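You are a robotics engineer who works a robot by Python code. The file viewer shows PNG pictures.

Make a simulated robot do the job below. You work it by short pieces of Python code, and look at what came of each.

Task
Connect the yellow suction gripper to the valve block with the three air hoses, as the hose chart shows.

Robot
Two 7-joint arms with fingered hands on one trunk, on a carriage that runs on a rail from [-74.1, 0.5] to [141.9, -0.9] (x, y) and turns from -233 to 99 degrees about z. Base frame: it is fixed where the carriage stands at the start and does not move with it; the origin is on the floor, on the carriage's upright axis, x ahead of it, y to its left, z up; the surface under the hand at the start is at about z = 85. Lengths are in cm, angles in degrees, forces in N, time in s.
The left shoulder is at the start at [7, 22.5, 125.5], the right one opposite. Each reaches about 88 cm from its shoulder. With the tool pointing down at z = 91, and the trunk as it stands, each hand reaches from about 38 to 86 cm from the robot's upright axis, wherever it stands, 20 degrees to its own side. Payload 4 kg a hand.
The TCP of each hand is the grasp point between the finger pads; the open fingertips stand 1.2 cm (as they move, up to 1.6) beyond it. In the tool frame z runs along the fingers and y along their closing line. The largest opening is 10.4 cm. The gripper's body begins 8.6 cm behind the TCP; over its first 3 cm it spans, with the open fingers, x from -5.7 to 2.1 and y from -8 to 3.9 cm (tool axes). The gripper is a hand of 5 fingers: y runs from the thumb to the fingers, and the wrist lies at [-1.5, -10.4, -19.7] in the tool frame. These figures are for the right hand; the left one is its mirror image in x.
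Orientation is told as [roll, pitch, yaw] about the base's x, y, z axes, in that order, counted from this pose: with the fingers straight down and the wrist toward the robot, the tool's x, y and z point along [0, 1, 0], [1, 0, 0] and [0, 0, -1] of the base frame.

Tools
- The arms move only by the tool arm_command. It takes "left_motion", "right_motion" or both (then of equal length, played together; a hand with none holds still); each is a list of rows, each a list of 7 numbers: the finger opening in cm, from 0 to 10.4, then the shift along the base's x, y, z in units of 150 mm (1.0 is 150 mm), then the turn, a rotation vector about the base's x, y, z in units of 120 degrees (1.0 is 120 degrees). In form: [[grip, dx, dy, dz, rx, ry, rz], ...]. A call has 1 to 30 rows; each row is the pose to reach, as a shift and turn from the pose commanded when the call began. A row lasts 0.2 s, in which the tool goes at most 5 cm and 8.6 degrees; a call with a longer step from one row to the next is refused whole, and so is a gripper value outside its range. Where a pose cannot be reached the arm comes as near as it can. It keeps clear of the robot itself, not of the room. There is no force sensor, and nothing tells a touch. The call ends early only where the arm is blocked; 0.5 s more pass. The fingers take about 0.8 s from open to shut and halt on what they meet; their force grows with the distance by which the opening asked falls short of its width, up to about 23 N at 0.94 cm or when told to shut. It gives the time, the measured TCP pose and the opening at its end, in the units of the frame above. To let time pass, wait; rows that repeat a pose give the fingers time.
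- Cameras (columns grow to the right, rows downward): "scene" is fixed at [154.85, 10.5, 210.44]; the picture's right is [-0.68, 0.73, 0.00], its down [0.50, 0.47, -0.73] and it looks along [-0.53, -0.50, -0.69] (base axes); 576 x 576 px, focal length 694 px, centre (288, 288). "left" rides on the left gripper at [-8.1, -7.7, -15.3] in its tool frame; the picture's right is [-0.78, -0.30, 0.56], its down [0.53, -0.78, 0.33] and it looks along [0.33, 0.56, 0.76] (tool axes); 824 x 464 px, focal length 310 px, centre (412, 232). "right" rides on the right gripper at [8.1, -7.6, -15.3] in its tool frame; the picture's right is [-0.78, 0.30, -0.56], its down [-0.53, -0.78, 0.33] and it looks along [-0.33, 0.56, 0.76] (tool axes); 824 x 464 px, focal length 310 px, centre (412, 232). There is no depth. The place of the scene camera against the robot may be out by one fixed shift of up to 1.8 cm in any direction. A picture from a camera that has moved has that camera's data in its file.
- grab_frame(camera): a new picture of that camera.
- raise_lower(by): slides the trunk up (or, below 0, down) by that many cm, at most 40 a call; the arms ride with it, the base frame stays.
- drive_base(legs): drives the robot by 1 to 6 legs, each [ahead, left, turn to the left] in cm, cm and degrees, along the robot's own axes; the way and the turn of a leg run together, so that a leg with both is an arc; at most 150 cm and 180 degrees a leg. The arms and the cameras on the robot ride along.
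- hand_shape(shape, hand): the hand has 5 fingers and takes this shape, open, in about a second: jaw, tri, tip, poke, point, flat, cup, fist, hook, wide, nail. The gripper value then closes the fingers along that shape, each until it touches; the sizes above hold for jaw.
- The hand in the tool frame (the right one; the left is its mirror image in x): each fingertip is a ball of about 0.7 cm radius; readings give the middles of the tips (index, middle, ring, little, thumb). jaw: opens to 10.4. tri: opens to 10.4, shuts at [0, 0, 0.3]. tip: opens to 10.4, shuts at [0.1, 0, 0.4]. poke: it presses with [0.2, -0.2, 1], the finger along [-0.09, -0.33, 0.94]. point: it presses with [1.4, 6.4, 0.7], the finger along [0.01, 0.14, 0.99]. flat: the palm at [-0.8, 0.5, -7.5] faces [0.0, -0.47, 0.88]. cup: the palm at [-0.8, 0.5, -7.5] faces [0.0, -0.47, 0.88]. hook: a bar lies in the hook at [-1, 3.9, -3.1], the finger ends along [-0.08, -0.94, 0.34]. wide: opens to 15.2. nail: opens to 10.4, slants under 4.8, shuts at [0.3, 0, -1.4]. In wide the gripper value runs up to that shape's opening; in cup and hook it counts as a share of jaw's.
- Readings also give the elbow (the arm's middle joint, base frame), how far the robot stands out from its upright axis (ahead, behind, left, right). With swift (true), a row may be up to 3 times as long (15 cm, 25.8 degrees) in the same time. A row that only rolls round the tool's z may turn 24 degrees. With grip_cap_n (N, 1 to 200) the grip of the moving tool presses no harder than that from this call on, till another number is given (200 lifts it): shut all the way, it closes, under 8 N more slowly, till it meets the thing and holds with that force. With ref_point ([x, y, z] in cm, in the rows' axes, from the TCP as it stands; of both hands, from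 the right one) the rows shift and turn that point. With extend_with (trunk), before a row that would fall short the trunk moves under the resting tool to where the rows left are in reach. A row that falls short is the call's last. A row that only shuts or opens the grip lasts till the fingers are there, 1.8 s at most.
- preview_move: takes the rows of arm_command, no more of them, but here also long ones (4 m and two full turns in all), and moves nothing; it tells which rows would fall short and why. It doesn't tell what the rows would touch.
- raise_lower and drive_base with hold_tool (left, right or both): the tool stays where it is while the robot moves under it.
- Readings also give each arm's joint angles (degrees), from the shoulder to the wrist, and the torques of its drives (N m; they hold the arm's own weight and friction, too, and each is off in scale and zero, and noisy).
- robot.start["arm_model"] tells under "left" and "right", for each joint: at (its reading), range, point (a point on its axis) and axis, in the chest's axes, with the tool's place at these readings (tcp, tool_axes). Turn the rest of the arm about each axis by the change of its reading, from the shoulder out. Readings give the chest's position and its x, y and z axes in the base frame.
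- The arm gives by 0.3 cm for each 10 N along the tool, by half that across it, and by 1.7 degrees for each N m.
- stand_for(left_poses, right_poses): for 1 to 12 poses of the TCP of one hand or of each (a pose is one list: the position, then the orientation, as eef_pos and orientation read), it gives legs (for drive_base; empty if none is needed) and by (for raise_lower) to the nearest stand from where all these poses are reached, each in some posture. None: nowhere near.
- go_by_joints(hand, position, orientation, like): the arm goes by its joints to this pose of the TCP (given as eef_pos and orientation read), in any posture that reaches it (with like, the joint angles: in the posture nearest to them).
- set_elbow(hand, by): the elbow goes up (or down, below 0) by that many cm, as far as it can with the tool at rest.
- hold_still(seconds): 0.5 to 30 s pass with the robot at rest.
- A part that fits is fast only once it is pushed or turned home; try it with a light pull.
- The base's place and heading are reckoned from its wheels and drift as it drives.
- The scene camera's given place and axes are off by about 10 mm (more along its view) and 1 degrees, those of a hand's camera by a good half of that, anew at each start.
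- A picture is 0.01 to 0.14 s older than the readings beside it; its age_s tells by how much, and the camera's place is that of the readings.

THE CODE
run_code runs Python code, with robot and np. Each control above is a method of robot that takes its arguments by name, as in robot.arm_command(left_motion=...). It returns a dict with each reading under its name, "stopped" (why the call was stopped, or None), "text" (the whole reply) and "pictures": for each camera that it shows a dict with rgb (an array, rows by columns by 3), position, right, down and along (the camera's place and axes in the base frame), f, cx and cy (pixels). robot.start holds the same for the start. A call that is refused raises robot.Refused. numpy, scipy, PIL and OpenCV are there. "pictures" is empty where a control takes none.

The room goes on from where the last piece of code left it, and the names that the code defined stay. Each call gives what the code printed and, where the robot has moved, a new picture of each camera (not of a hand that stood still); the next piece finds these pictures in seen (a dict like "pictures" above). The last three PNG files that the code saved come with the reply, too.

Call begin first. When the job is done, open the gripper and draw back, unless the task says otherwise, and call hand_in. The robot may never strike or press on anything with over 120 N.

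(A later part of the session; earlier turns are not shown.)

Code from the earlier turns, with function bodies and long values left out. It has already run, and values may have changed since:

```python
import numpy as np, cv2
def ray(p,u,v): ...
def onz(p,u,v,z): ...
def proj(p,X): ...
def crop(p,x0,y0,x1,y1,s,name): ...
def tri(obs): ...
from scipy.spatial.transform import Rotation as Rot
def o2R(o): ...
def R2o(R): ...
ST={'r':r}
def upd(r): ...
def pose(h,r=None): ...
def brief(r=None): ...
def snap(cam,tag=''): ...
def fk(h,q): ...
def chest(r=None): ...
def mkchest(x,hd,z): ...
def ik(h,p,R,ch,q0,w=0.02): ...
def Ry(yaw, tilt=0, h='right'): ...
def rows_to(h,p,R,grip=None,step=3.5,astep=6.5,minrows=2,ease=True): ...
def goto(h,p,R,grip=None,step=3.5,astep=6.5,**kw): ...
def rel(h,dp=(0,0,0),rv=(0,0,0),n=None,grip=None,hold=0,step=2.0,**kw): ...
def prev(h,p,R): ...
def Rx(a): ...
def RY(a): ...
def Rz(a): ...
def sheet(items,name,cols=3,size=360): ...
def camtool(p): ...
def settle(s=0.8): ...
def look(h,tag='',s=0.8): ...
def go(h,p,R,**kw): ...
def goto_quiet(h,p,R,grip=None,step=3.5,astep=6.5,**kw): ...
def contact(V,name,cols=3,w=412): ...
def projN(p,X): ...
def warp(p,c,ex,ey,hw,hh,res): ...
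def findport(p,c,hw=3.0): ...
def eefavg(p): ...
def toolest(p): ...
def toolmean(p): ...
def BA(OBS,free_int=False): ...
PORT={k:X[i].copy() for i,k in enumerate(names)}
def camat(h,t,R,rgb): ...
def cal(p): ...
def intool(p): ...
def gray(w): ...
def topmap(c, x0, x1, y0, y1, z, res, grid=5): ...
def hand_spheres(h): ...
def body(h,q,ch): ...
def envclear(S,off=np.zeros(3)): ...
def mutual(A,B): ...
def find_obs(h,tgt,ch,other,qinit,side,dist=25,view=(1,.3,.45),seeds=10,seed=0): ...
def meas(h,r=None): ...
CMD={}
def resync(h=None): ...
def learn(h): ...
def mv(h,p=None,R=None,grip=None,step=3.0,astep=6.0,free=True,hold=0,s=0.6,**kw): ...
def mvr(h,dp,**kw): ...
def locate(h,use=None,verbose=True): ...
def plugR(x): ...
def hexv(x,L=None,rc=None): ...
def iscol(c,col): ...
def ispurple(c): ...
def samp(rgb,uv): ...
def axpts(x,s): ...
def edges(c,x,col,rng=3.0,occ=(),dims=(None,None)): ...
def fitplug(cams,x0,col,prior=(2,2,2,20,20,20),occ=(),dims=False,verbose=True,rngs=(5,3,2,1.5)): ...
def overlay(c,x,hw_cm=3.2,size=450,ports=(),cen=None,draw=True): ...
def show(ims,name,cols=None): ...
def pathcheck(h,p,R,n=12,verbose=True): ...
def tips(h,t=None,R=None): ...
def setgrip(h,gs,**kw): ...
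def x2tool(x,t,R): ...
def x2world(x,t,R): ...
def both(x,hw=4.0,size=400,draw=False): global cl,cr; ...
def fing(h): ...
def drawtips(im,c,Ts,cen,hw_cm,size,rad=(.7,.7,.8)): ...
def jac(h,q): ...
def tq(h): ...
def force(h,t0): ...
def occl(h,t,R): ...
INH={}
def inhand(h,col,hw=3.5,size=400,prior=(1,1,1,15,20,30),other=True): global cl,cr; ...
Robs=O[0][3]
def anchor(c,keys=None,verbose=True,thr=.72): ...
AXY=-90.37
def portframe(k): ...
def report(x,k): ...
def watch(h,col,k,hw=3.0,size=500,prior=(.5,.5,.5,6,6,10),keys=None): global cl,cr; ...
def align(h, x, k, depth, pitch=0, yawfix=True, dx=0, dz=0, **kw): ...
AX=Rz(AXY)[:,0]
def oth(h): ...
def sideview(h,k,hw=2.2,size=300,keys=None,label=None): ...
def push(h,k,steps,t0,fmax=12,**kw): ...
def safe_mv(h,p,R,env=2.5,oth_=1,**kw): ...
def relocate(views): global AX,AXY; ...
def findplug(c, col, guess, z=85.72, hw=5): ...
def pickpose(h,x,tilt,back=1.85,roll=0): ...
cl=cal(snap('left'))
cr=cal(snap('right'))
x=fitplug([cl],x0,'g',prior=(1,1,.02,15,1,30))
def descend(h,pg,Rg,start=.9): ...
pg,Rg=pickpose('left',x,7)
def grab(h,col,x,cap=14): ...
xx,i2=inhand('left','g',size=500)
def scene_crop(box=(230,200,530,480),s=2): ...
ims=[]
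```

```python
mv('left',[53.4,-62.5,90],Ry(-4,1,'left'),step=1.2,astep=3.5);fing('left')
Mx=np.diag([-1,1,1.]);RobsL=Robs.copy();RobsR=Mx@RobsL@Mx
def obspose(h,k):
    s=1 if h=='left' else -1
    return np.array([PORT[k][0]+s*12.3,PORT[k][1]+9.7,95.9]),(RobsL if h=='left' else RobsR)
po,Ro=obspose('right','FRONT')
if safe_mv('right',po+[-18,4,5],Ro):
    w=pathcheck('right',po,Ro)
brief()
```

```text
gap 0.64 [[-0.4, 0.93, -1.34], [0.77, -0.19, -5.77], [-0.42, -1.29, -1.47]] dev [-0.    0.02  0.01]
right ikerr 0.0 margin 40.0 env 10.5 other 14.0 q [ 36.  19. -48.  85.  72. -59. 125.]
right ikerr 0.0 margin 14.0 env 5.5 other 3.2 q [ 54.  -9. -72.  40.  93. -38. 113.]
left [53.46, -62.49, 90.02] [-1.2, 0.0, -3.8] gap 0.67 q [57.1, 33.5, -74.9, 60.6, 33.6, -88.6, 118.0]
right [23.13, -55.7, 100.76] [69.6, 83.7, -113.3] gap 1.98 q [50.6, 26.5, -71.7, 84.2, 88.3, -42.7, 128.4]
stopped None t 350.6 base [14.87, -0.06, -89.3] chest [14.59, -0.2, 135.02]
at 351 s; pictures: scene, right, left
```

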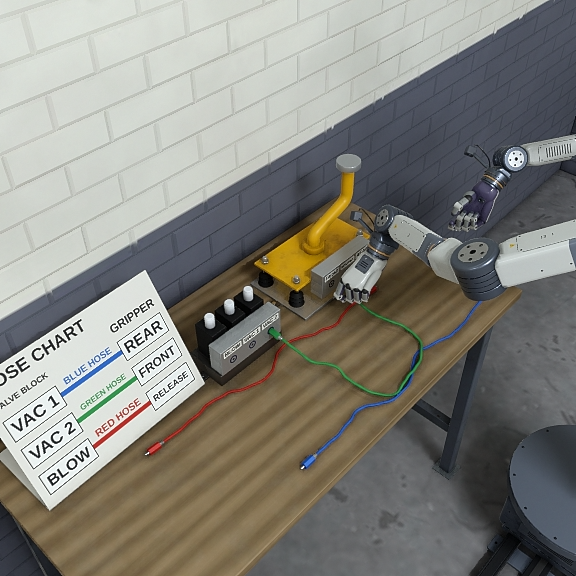

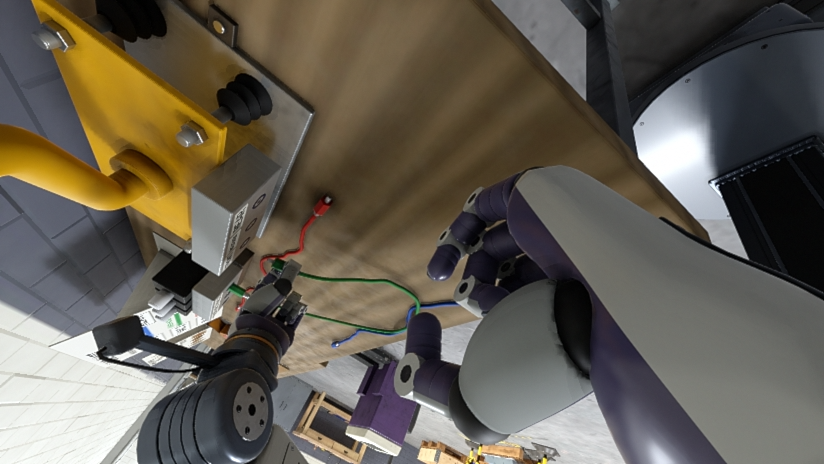

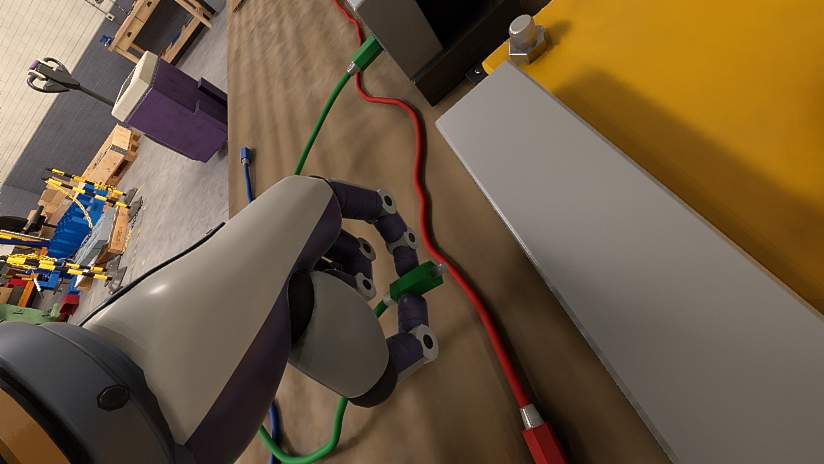

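```python
safe_mv('right',po+[-1,1.5,0],Ro)
def watch(h,col,k,hw=3.0,size=500,prior=(.5,.5,.5,6,6,10),keys=None,thr=.6):
    global cl,cr
    cl=anchor(cal(snap('left')),keys,thr=thr);cr=anchor(cal(snap('right')),keys,thr=thr);c=cr if h=='right' else cl
    t,R=c['t'],c['R']
    if 'shift' in c: t=t+c['shift'][:3]
    x=fitplug([cl,cr],x2world(INH[h],t,R),col,prior=prior,occ=occl(h,t,R),rngs=(5,4,3,2,1.5))
    INH[h]=x2tool(x,t,R);print('  in tool',INH[h].round(2));report(x,k)
    cen=(axpts(x,[0])[0]+PORT[k])/2 if np.linalg.norm(x[:3]-PORT[k])<4 else None
    return x,[overlay(q,x,hw,size,ports=[k],cen=cen) for q in (cl,cr)]
GK=['REAR','RELEASE','FRONT']
x,ims=watch('left','g','FRONT',keys=GK);show(ims,'a.png')
```

```text
right ikerr 0.0 margin 18.0 env 5.5 other 4.1 q [ 52.  -5. -73.  48.  87. -38. 120.]
  anchor right ['REAR', 'RELEASE', 'FRONT'] [-0.06  0.06 -0.09  0.01  0.02  0.04] res 0.3
plug F [ 52.92 -64.79  91.76] ypr [-95.9 -15.   -2.8] dims [2.8 0.8] n [57, 32] rms px 0.36
  in tool [  -2.45   -0.27   -1.72 -177.91   13.77  177.23]
  tip (depth,dx,dz) [-3.61 -0.67  0.65] face [-4.55 -0.58  0.4 ] yaw err -5.6 pitch -15.0
at 356 s; pictures: scene, right, a.png
```

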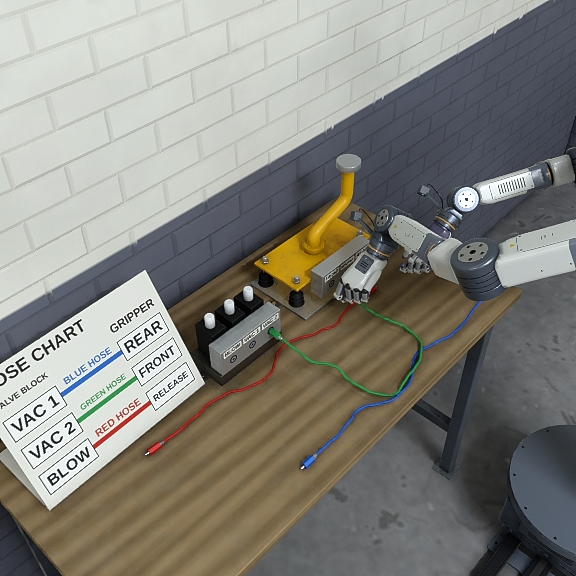

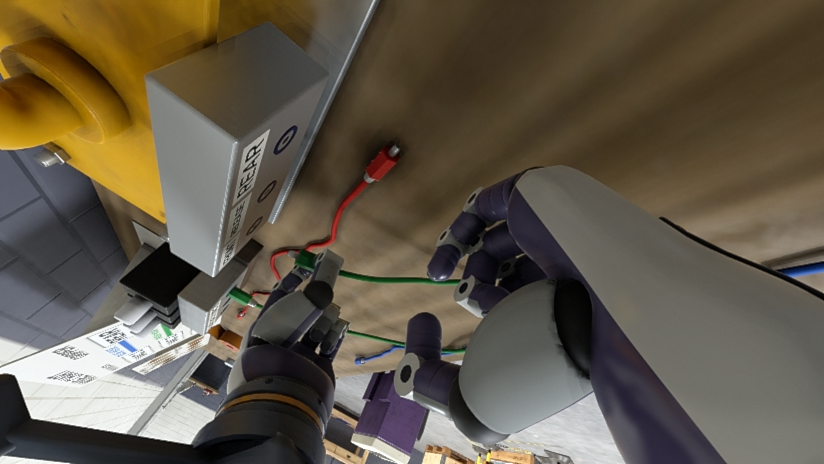

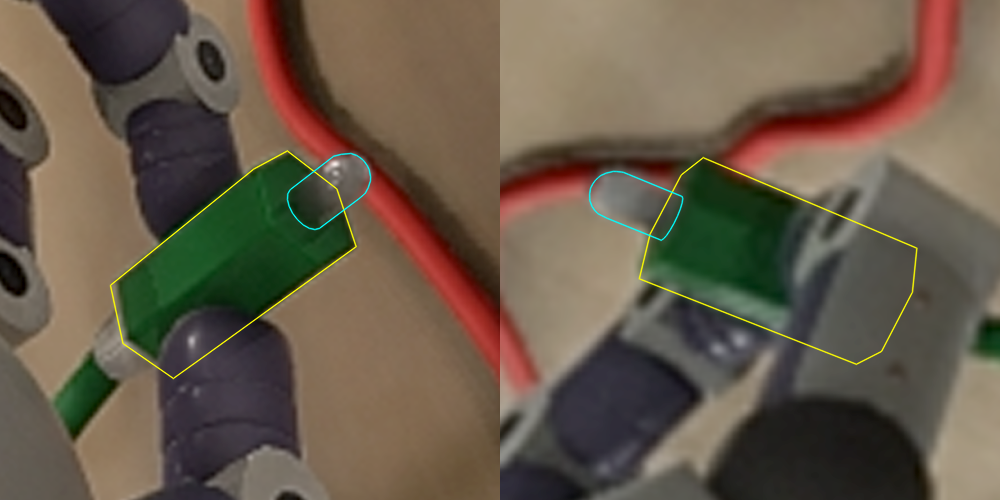

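```python
align('left',x,'FRONT',-3.3,pitch=-9.5,step=.7,astep=2)
x,ims=watch('left','g','FRONT',keys=GK)
align('left',x,'FRONT',-2.0,pitch=None,step=.7,astep=2)
x,i2=watch('left','g','FRONT',keys=GK);show(ims+i2,'a.png',2);brief()
```

```text
move [ 0.34 -0.1  -0.32] to [ 53.74 -62.6   89.68] [ 4.5 -0.2  1.6]
  anchor right ['REAR', 'RELEASE', 'FRONT'] [-0.08  0.03 -0.06  0.01  0.01  0.02] res 0.3
plug F [ 53.41 -65.16  91.26] ypr [-93.  -12.8  -1.4] dims [2.8 0.8] n [60, 24] rms px 0.5
  in tool [  -2.46   -0.32   -1.82 -175.54   17.23  178.68]
  tip (depth,dx,dz) [-3.23 -0.13  0.12] face [-4.18 -0.09 -0.1 ] yaw err -2.6 pitch -12.8
  move [-0.04 -1.22 -0.12] to [ 53.7  -63.82  89.56] [ 4.5 -0.2  4.1]
  anchor right ['REAR', 'RELEASE', 'FRONT'] [-0.04  0.01 -0.08  0.01  0.02  0.03] res 0.6
plug F [ 53.63 -66.31  91.1 ] ypr [-90. -13.  -4.] dims [2.8 0.8] n [54, 16] rms px 0.47
  in tool [  -2.43   -0.3    -1.77 -175.91   17.35  176.14]
  tip (depth,dx,dz) [-2.08  0.15 -0.05] face [-3.03  0.14 -0.27] yaw err 0.4 pitch -13.0
left [53.73, -63.78, 89.59] [4.4, -0.2, 4.1] gap 0.67 q [60.7, 23.1, -73.6, 39.3, 36.0, -89.8, 113.0]
right [40.1, -58.08, 95.91] [69.6, 83.6, -113.3] gap 1.98 q [53.3, -4.3, -76.1, 48.4, 91.0, -36.8, 119.9]
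stopped None t 359.0 base [14.87, -0.06, -89.3] chest [14.61, -0.06, 134.98]
at 359 s; pictures: scene, left, a.png
```

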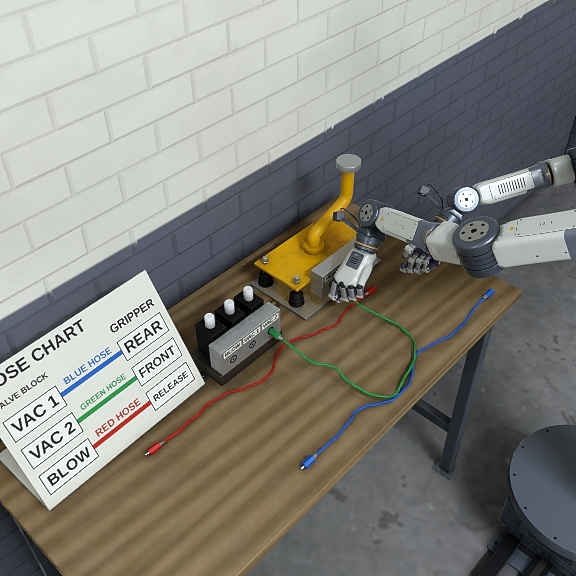

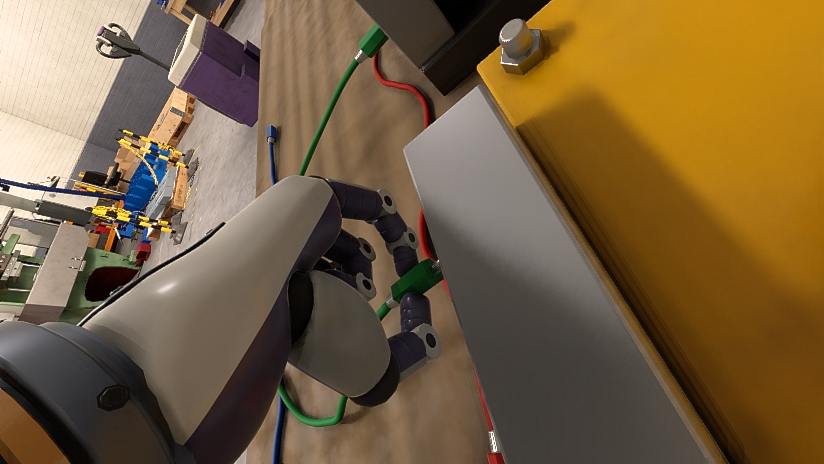

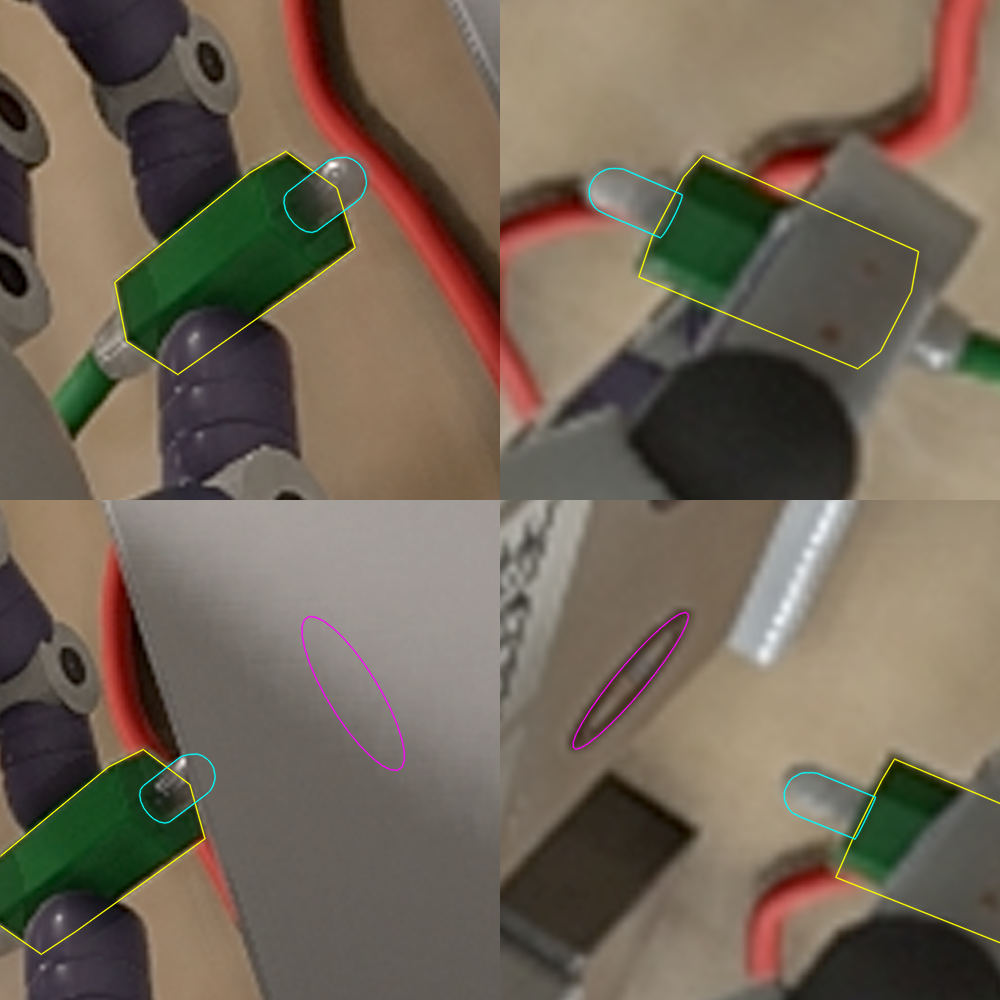

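```python
def calw(h,wm=.3):
    p=snap(h);t,R=toolmean(p);t=CMD[h][0]*(1-wm)+t*wm;R=Rot.from_matrix([CMD[h][1],R]).mean(weights=[1-wm,wm]).as_matrix()
    c=camat(h,t,R,p['rgb']);c['st']=p['st'];return c
def watch(h,col,k,hw=3.0,size=500,prior=(.5,.5,.5,6,6,10),keys=None,thr=.6):
    global cl,cr
    cl=anchor(calw('left'),keys,thr=thr);cr=anchor(calw('right'),keys,thr=thr);c=cr if h=='right' else cl
    t,R=c['t'],c['R']
    if 'shift' in c: t=t+c['shift'][:3]
    x=fitplug([cl,cr],x2world(INH[h],t,R),col,prior=prior,occ=occl(h,t,R),rngs=(5,4,3,2,1.5))
    INH[h]=x2tool(x,t,R);print('  in tool',INH[h].round(2));report(x,k)
    cen=(axpts(x,[0])[0]+PORT[k])/2 if np.linalg.norm(x[:3]-PORT[k])<4 else None
    return x,[overlay(q,x,hw,size,ports=[k],cen=cen) for q in (cl,cr)]
def tilt_about_pinch(h,deg,**kw):
    p0,Q0,_=CMD[h];s=1 if h=='right' else -1;lv=np.array([.4*s,-.25,-1.42]);Q=Q0@RY(s*deg)
    return mv(h,p0+Q0@lv-Q@lv,Q,astep=1.5,**kw)
tilt_about_pinch('left',4.5)
x,ims=watch('left','g','FRONT',keys=GK)
align('left',x,'FRONT',-0.5,pitch=None,yawfix=False,step=.6)
x,i2=watch('left','g','FRONT',keys=GK,prior=(.15,.15,.15,2,3,3));show(ims+i2,'a.png',2)
```

```text
anchor right ['REAR', 'RELEASE', 'FRONT'] [-0.07  0.03 -0.09  0.01  0.04  0.12] res 0.4
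plug F [ 53.63 -66.26  91.19] ypr [-92.2 -19.8  -1.8] dims [2.8 0.8] n [56, 25] rms px 0.42
  in tool [  -2.35   -0.25   -1.66 -173.71   19.87  177.99]
  tip (depth,dx,dz) [-2.17  0.11  0.16] face [-3.09  0.14 -0.17] yaw err -1.8 pitch -19.8
  move [-0.12 -1.67 -0.16] to [ 53.58 -65.58  89.37] [-0.  -0.2  4.1]
  anchor right ['REAR', 'RELEASE', 'FRONT'] [-0.1   0.05 -0.08  0.01  0.02  0.09] res 0.9
plug F [ 53.34 -68.07  91.14] ypr [-88.8 -13.6 -18.5] dims [2.8 0.8] n [12, 21] rms px 0.12
  in tool [  -2.47   -0.4    -1.76 -177.1    13.72  161.33]
  tip (depth,dx,dz) [-0.32 -0.11  0.  ] face [-1.27 -0.14 -0.23] yaw err 1.6 pitch -13.6
at 363 s; pictures: scene, left, a.png
```

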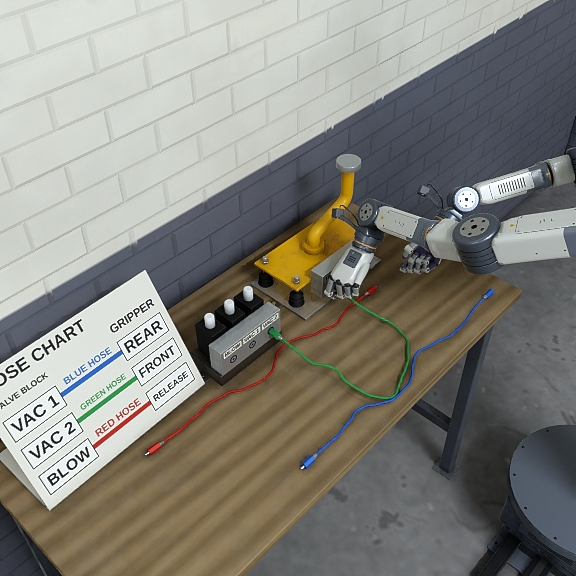

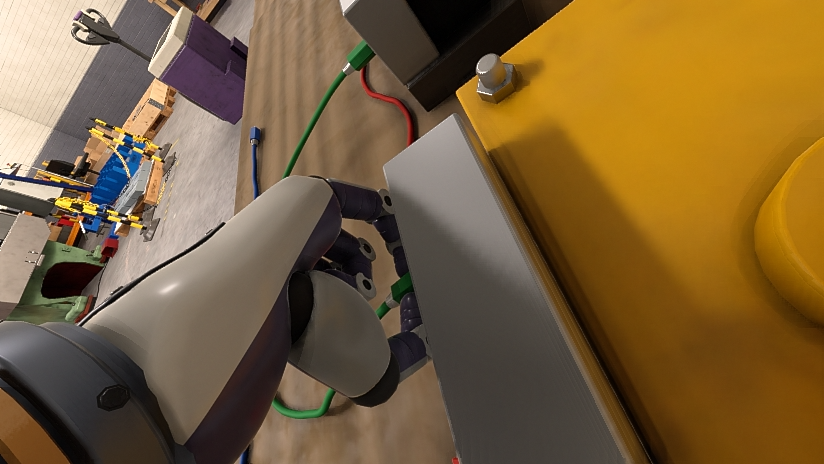

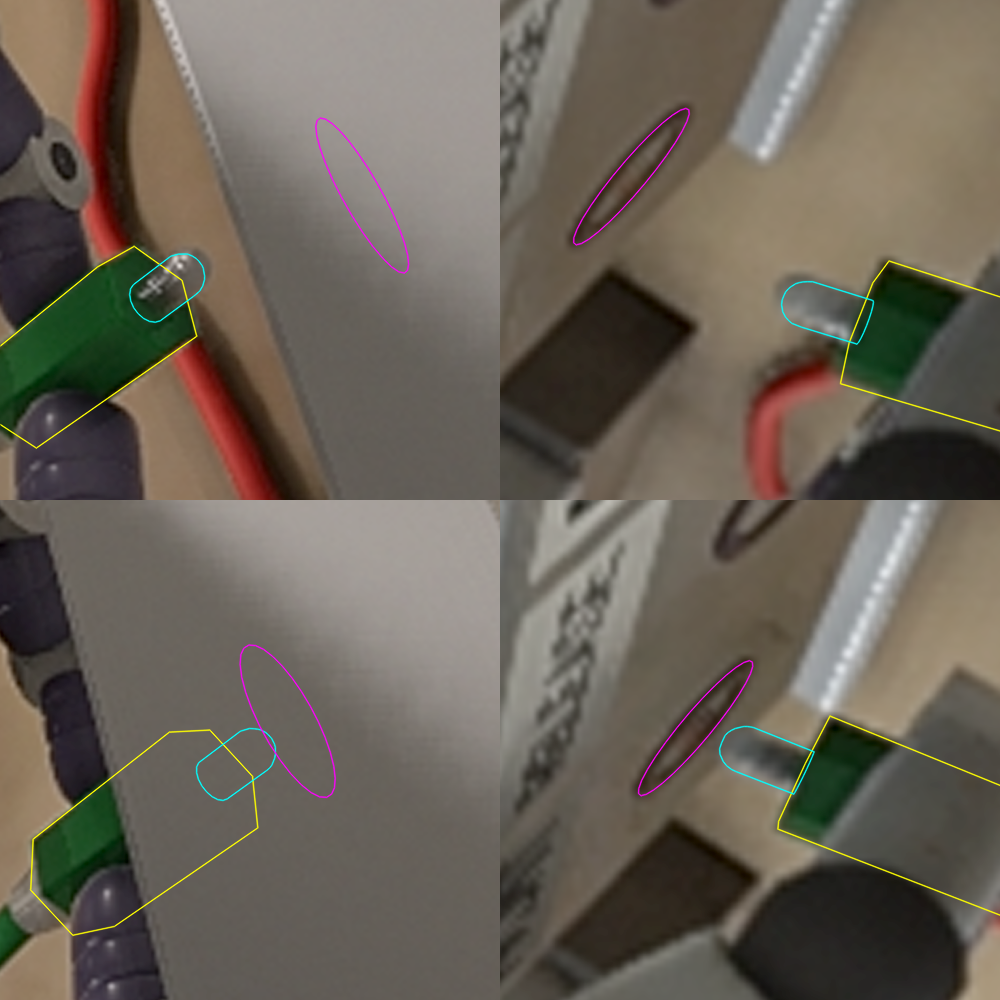

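```python
mvr('left',[0,0,.06]);t0=tq('left')
ims=[sideview('left','FRONT',label='0',keys=GK,size=400)[0]]
def push(h,k,steps,t0,fmax=12,keys=None,size=300,**kw):
    ims=[];tot=np.zeros(3)
    for s in steps:
        d=np.array(s if np.ndim(s) else [s,0,0],float)
        mvr(h,Rz(AXY)@d,free=False,s=.5,**kw);tot+=d;f=force(h,t0);T=np.array(ST['r'][h+'_fingertips'])[[0,4]]
        print(tot.round(2),'F',f.round(1),'dev',(meas(h)[0]-CMD[h][0]).round(2),'tips',T.tolist())
        ims.append(sideview(h,k,label='%.2f %.2f %.2f'%tuple(tot),keys=keys,size=size)[0])
        if abs(f@AX)>fmax: break
    return ims
ims+=push('left','FRONT',[.35,.2,.15,.12,.12],t0,fmax=1.8,keys=GK,size=400);show(ims,'a.png',3)
```

```text
[0.35 0.   0.  ] F [0.1 0.3 0.2] dev [-0.05  0.06 -0.01] tips [[-0.82, 0.78, -1.45], [-0.63, -1.31, -1.49]]
[0.55 0.   0.  ] F [ 0.4  2.9 -0.6] dev [-0.    0.07  0.06] tips [[-0.82, 0.78, -1.45], [-0.63, -1.31, -1.49]]
at 366 s; pictures: scene, left, a.png
```

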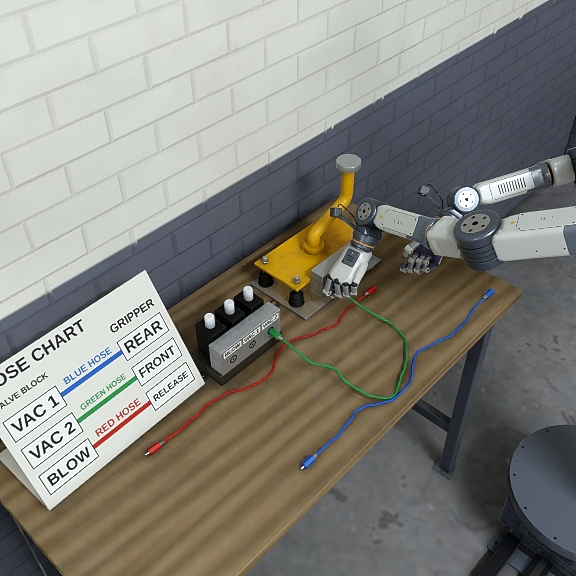

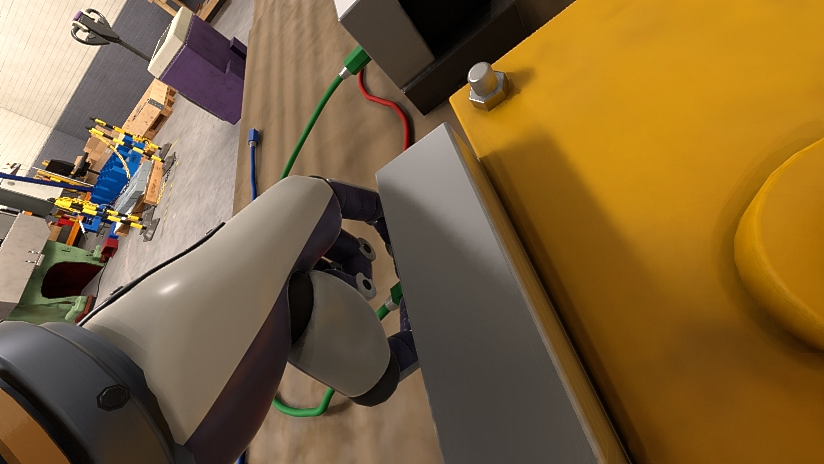

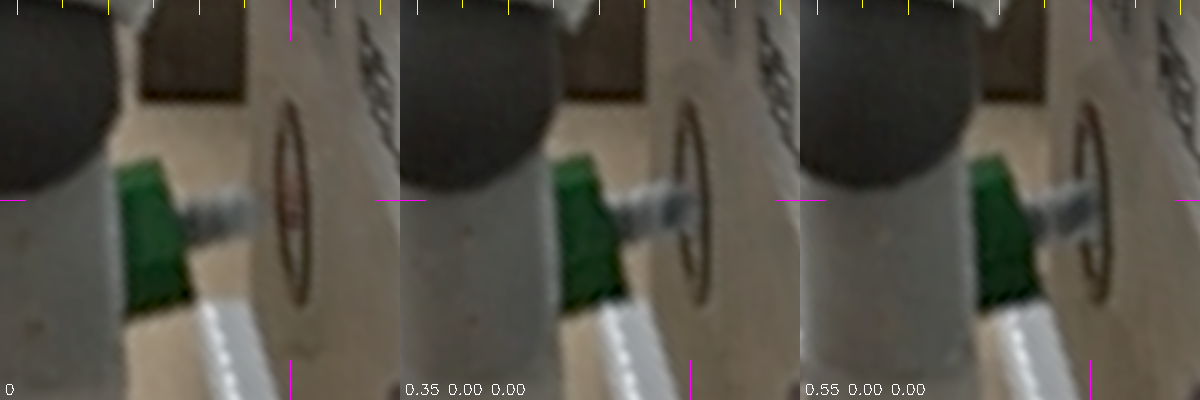

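```python
ims=push('left','FRONT',[[0,0,.25],[0,0,.25],[0,0,.2]],t0,fmax=8,keys=GK,size=400);show(ims,'a.png',3);print(CMD['left'][0])
```

```text
[0.   0.   0.25] F [ 0.1  1.6 -1.8] dev [ 0.04  0.1  -0.02] tips [[-0.82, 0.78, -1.45], [-0.63, -1.31, -1.49]]
[0.  0.  0.5] F [-1.   2.7 -0.6] dev [ 0.05  0.12 -0.09] tips [[-0.82, 0.78, -1.45], [-0.63, -1.31, -1.49]]
[0.  0.  0.7] F [-0.4  1.9 -1.7] dev [ 0.02  0.13 -0.16] tips [[-0.82, 0.78, -1.45], [-0.63, -1.31, -1.49]]
[ 53.57 -66.13  90.14]
at 369 s; pictures: scene, left, a.png
```

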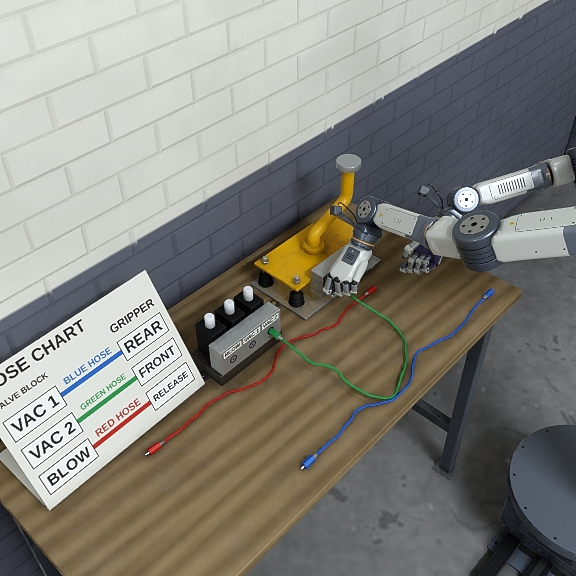

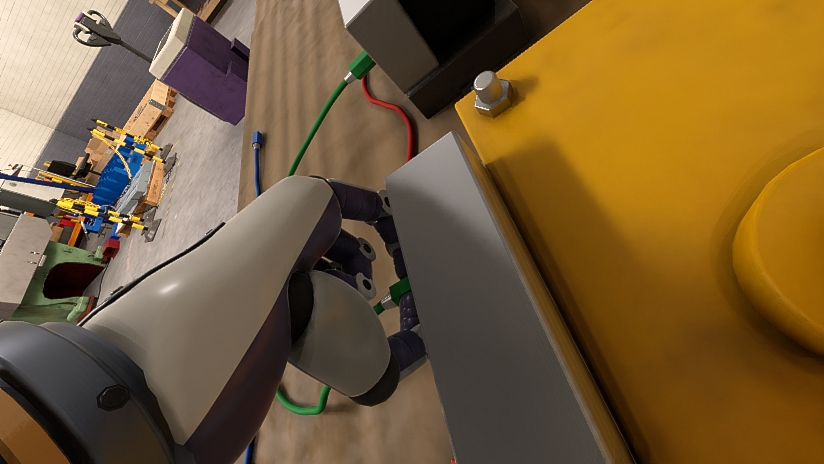

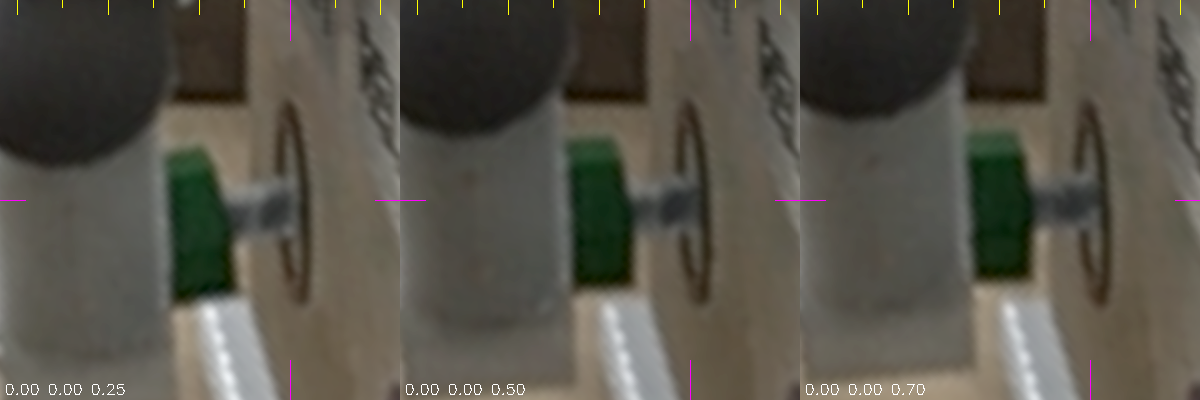

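```python
setgrip('left',[0,0],grip_cap_n=20)
ims=push('left','FRONT',[.25,.25,.25,.2,.2,.2,.15,.15],t0,fmax=13,keys=GK);show(ims,'a.png',4)
```

```text
gap 0.49 [[-0.52, 0.84, -1.45], [0.78, -0.16, -5.84], [-0.5, -1.3, -1.52]]
[0.25 0.   0.  ] F [-2.3  1.8 -1.5] dev [-0.11  0.03 -0.01] tips [[-0.41, 0.79, -1.33], [-0.41, -1.18, -1.49]]
[0.5 0.  0. ] F [-2.4  5.8 -0.8] dev [-0.02  0.18 -0.03] tips [[-0.41, 0.79, -1.33], [-0.41, -1.18, -1.49]]
[0.75 0.   0.  ] F [-2.4  7.9 -0.8] dev [ 0.08  0.25 -0.03] tips [[-0.41, 0.79, -1.33], [-0.31, -1.19, -1.51]]
[0.95 0.   0.  ] F [-2.5 10.6 -0.3] dev [0.2  0.36 0.03] tips [[-0.41, 0.79, -1.33], [-0.32, -1.16, -1.55]]
[1.15 0.   0.  ] F [-1.8 12.3 -0.9] dev [0.2  0.43 0.05] tips [[-0.41, 0.79, -1.33], [-0.32, -1.16, -1.55]]
[1.35 0.   0.  ] F [-2.   9.5 -0.9] dev [ 0.12  0.31 -0.04] tips [[-0.41, 0.79, -1.33], [-0.15, -1.19, -1.64]]
[1.5 0.  0. ] F [-2.2 12.1  0.8] dev [ 0.06  0.38 -0.02] tips [[-0.44, 0.72, -1.36], [-0.15, -1.19, -1.64]]
[1.65 0.   0.  ] F [-2.  13.2 -0.2] dev [0.09 0.51 0.02] tips [[-0.44, 0.72, -1.36], [-0.15, -1.19, -1.64]]
at 379 s; pictures: scene, left, a.png
```

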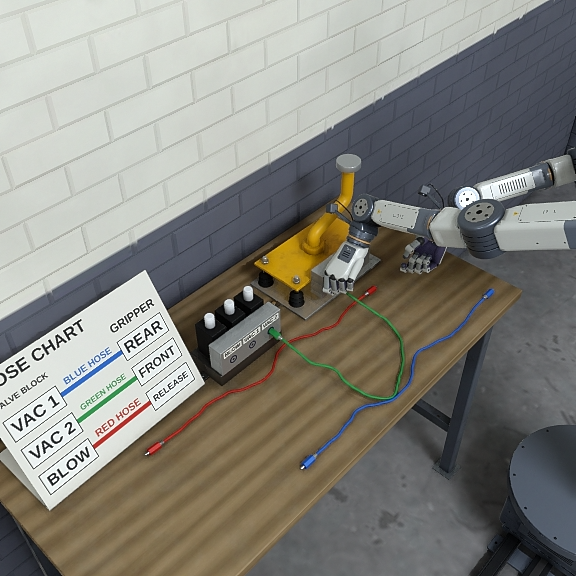

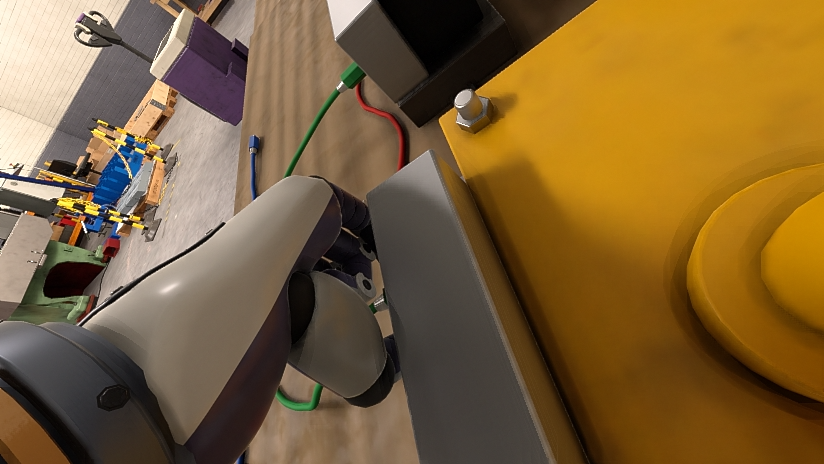

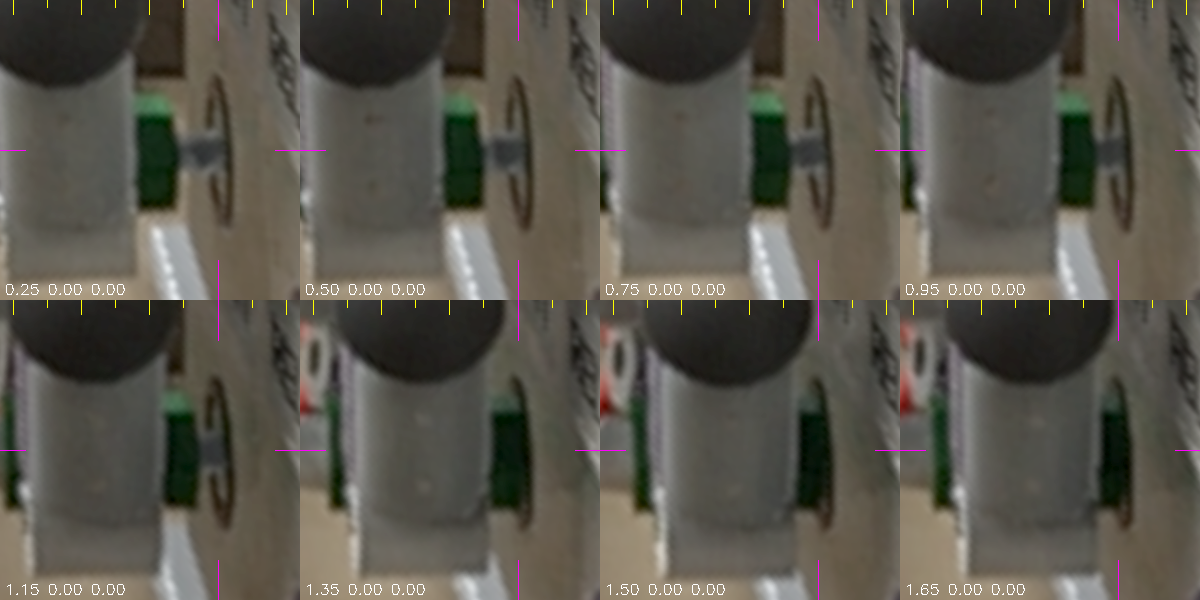

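```python
def pulltest(h,k,t0,keys=None):
    ims=[]
    for s in (-.45,-.3,-.2,-.15,-.12,-.1,-.1):
        ims+=push(h,k,[s],t0,fmax=30,keys=keys)
        if force(h,t0)@AX>2.8: break
    return ims[-2:]
def release(h,k,keys=None):
    mvr(h,AX*.17,free=False)
    setgrip(h,[1.2,2.0,2.7,2.7])
    mvr(h,[0,.6,1.0],step=.6);mvr(h,[0,2,5],step=1.2)
    return [sideview(h,k,3,300,keys=keys)[0]]
ims=pulltest('left','FRONT',t0,GK);ims+=release('left','FRONT',GK);show(ims,'a.png')
mvr('left',[0,5,4])
```

```text
[-0.45  0.    0.  ] F [-2.1  7.9  0.6] dev [ 0.07  0.16 -0.06] tips [[-0.44, 0.72, -1.36], [-0.3, -1.11, -1.63]]
[-0.3  0.   0. ] F [ 0.4  1.1 -0.1] dev [ 0.13 -0.13  0.01] tips [[-0.44, 0.72, -1.36], [-0.35, -1.18, -1.65]]
[-0.2  0.   0. ] F [ 0.8 -1.4  0.1] dev [-0.02 -0.2   0.  ] tips [[-0.44, 0.72, -1.36], [-0.48, -1.15, -1.43]]
[-0.15  0.    0.  ] F [ 1.2 -5.7 -1.4] dev [-0.01 -0.22 -0.04] tips [[-0.44, 0.72, -1.36], [-0.57, -1.28, -1.47]]
gap 2.68 [[-0.19, 2.12, -1.45], [0.77, -0.45, -4.79], [-0.2, -2.19, -1.49]]
at 392 s; pictures: scene, left, a.png
```

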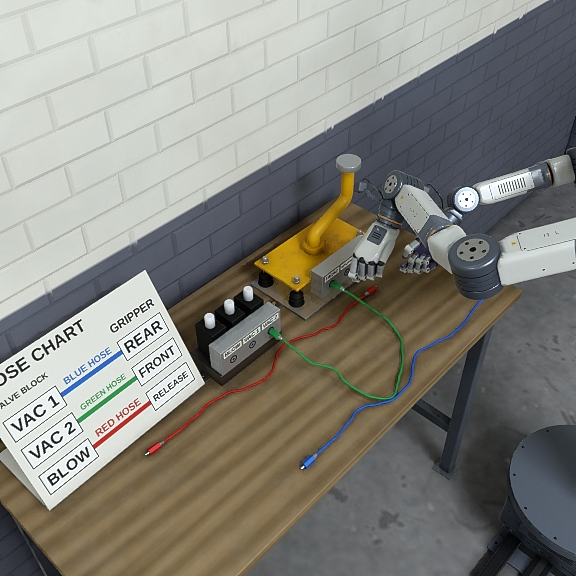

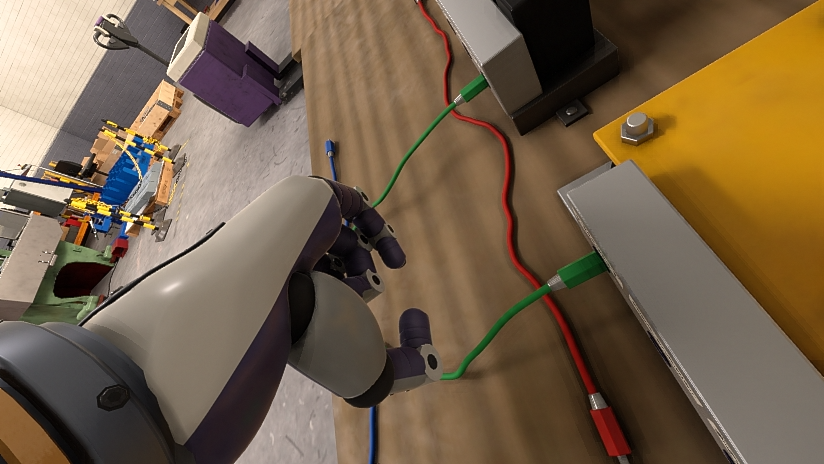

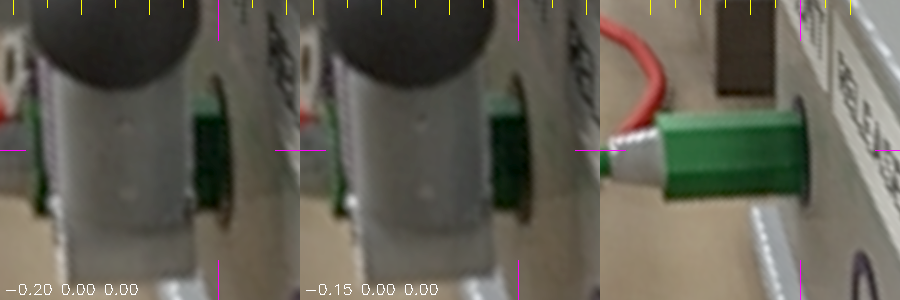

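```python
mvr('right',[-22,2,4])
setgrip('left',[1.5,.6,.6],grip_cap_n=8)
Rs=Ry(0,7,'left');mid=np.array([-.3,0,-1.45])
def at(p,R=Rs): return np.array(p)-R@mid
pathcheck('left',at([44.3,-63,95]),Rs);mv('left',at([44.3,-63,95]),Rs)
cl=anchor(calw('left'),GK);cr=anchor(calw('right'),GK,thr=.6)
xr=fitplug([cl,cr],[42.2,-63.85,85.7,178,0,25],'r',prior=(1,1,.05,10,2,30))
mv('left',at([44.3,-66.4,90]),Rs,step=1.2)
ims=both(xr,7,600);show(ims,'a.png')
```

```text
gap 0.69 [[-0.43, 1.06, -1.39], [0.87, -0.31, -4.71], [-0.3, -1.08, -1.5]]
left ikerr 0.0 margin 19.0 env 4.4 other 12.0 q [ 65.  29. -86.  69.  40. -96. 136.]
  anchor right ['REAR', 'RELEASE'] [-0.07  0.06 -0.23  0.02  0.05  0.02] res 0.4
plug F [ 42.19 -63.87  85.69] ypr [176.9  -0.7  35. ] dims [2.8 0.8] n [86, 32] rms px 0.34
at 401 s; pictures: scene, right, left, a.png
```

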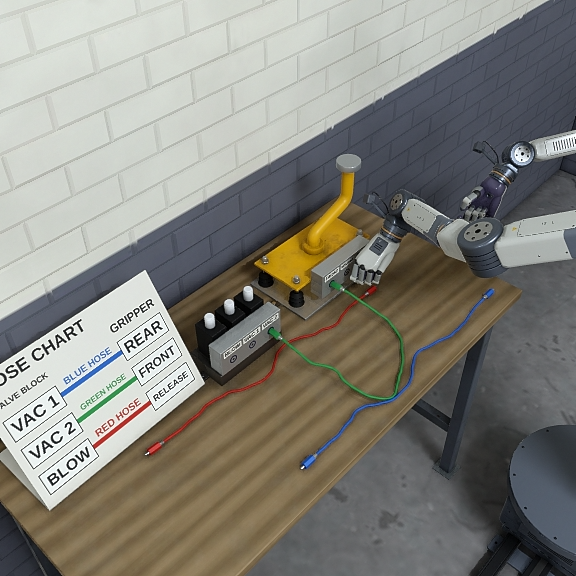

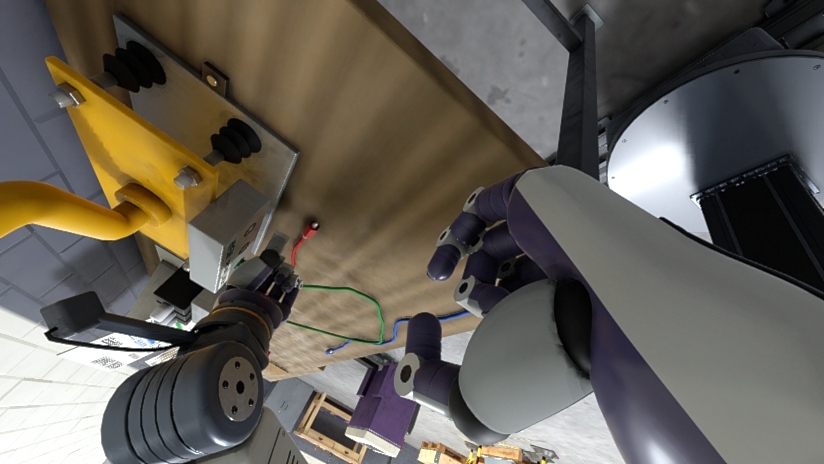

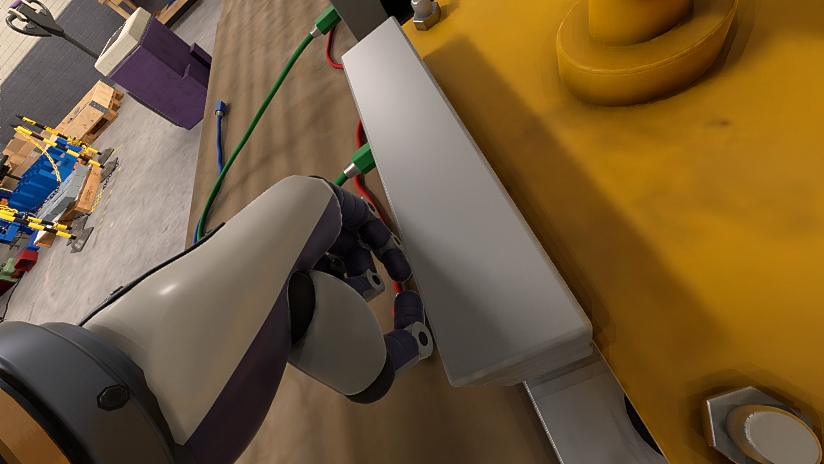

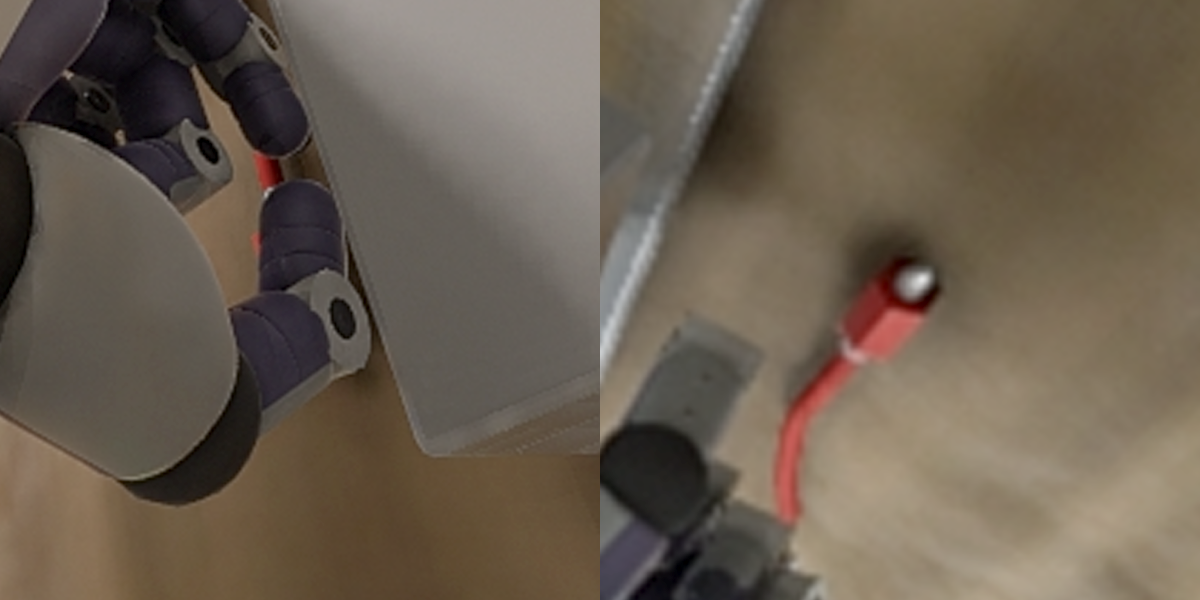

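```python
t0=tq('left')
mv('left',at([44.3,-66.4,87]),Rs,step=.8);print(force('left',t0))
mv('left',at([44.3,-66.4,85.95]),Rs,step=.4,free=False);print(force('left',t0))
mv('left',at([44.3,-59.4,85.95]),Rs,step=.7,free=False);print(force('left',t0))
mvr('left',[0,-.8,0],step=.5,free=False);mvr('left',[0,0,9],step=1.2)
setgrip('left',[1.5,2.6,2.6],grip_cap_n=200)
safe_mv('left',[48,-56,98],Ry(-88,0,'left'))
cl=calw('left');x0=findplug(cl,'r',[43.5,-58,178],hw=6);print(x0)
cr=anchor(calw('right'),GK,thr=.6)
xr=fitplug([cl],x0,'r',prior=(1,1,.02,15,1,30));show([overlay(c,xr,6,600) for c in (cl,cr)],'a.png')
```

```text
[-0.41 -0.04  0.87]
[-0.85  0.27  1.87]
[ 0.8  -0.8  -1.55]
gap 2.57 [[-0.23, 2.05, -1.43], [0.87, -0.31, -4.71], [-0.21, -2.13, -1.49]]
left ikerr 0.0 margin 19.0 env 7.0 other 12.5 q [ 41.  61. -57. 104.  39. -56.  48.]
[ 42.9  -56.81  85.72 160.53   0.    20.  ]
  anchor right ['REAR', 'RELEASE'] [-0.06  0.05 -0.21  0.02  0.05  0.01] res 0.2
plug F [ 42.8  -56.76  85.72] ypr [160.9   0.5  16.6] dims [2.8 0.8] n [78] rms px 0.17
at 418 s; pictures: scene, left, a.png
```

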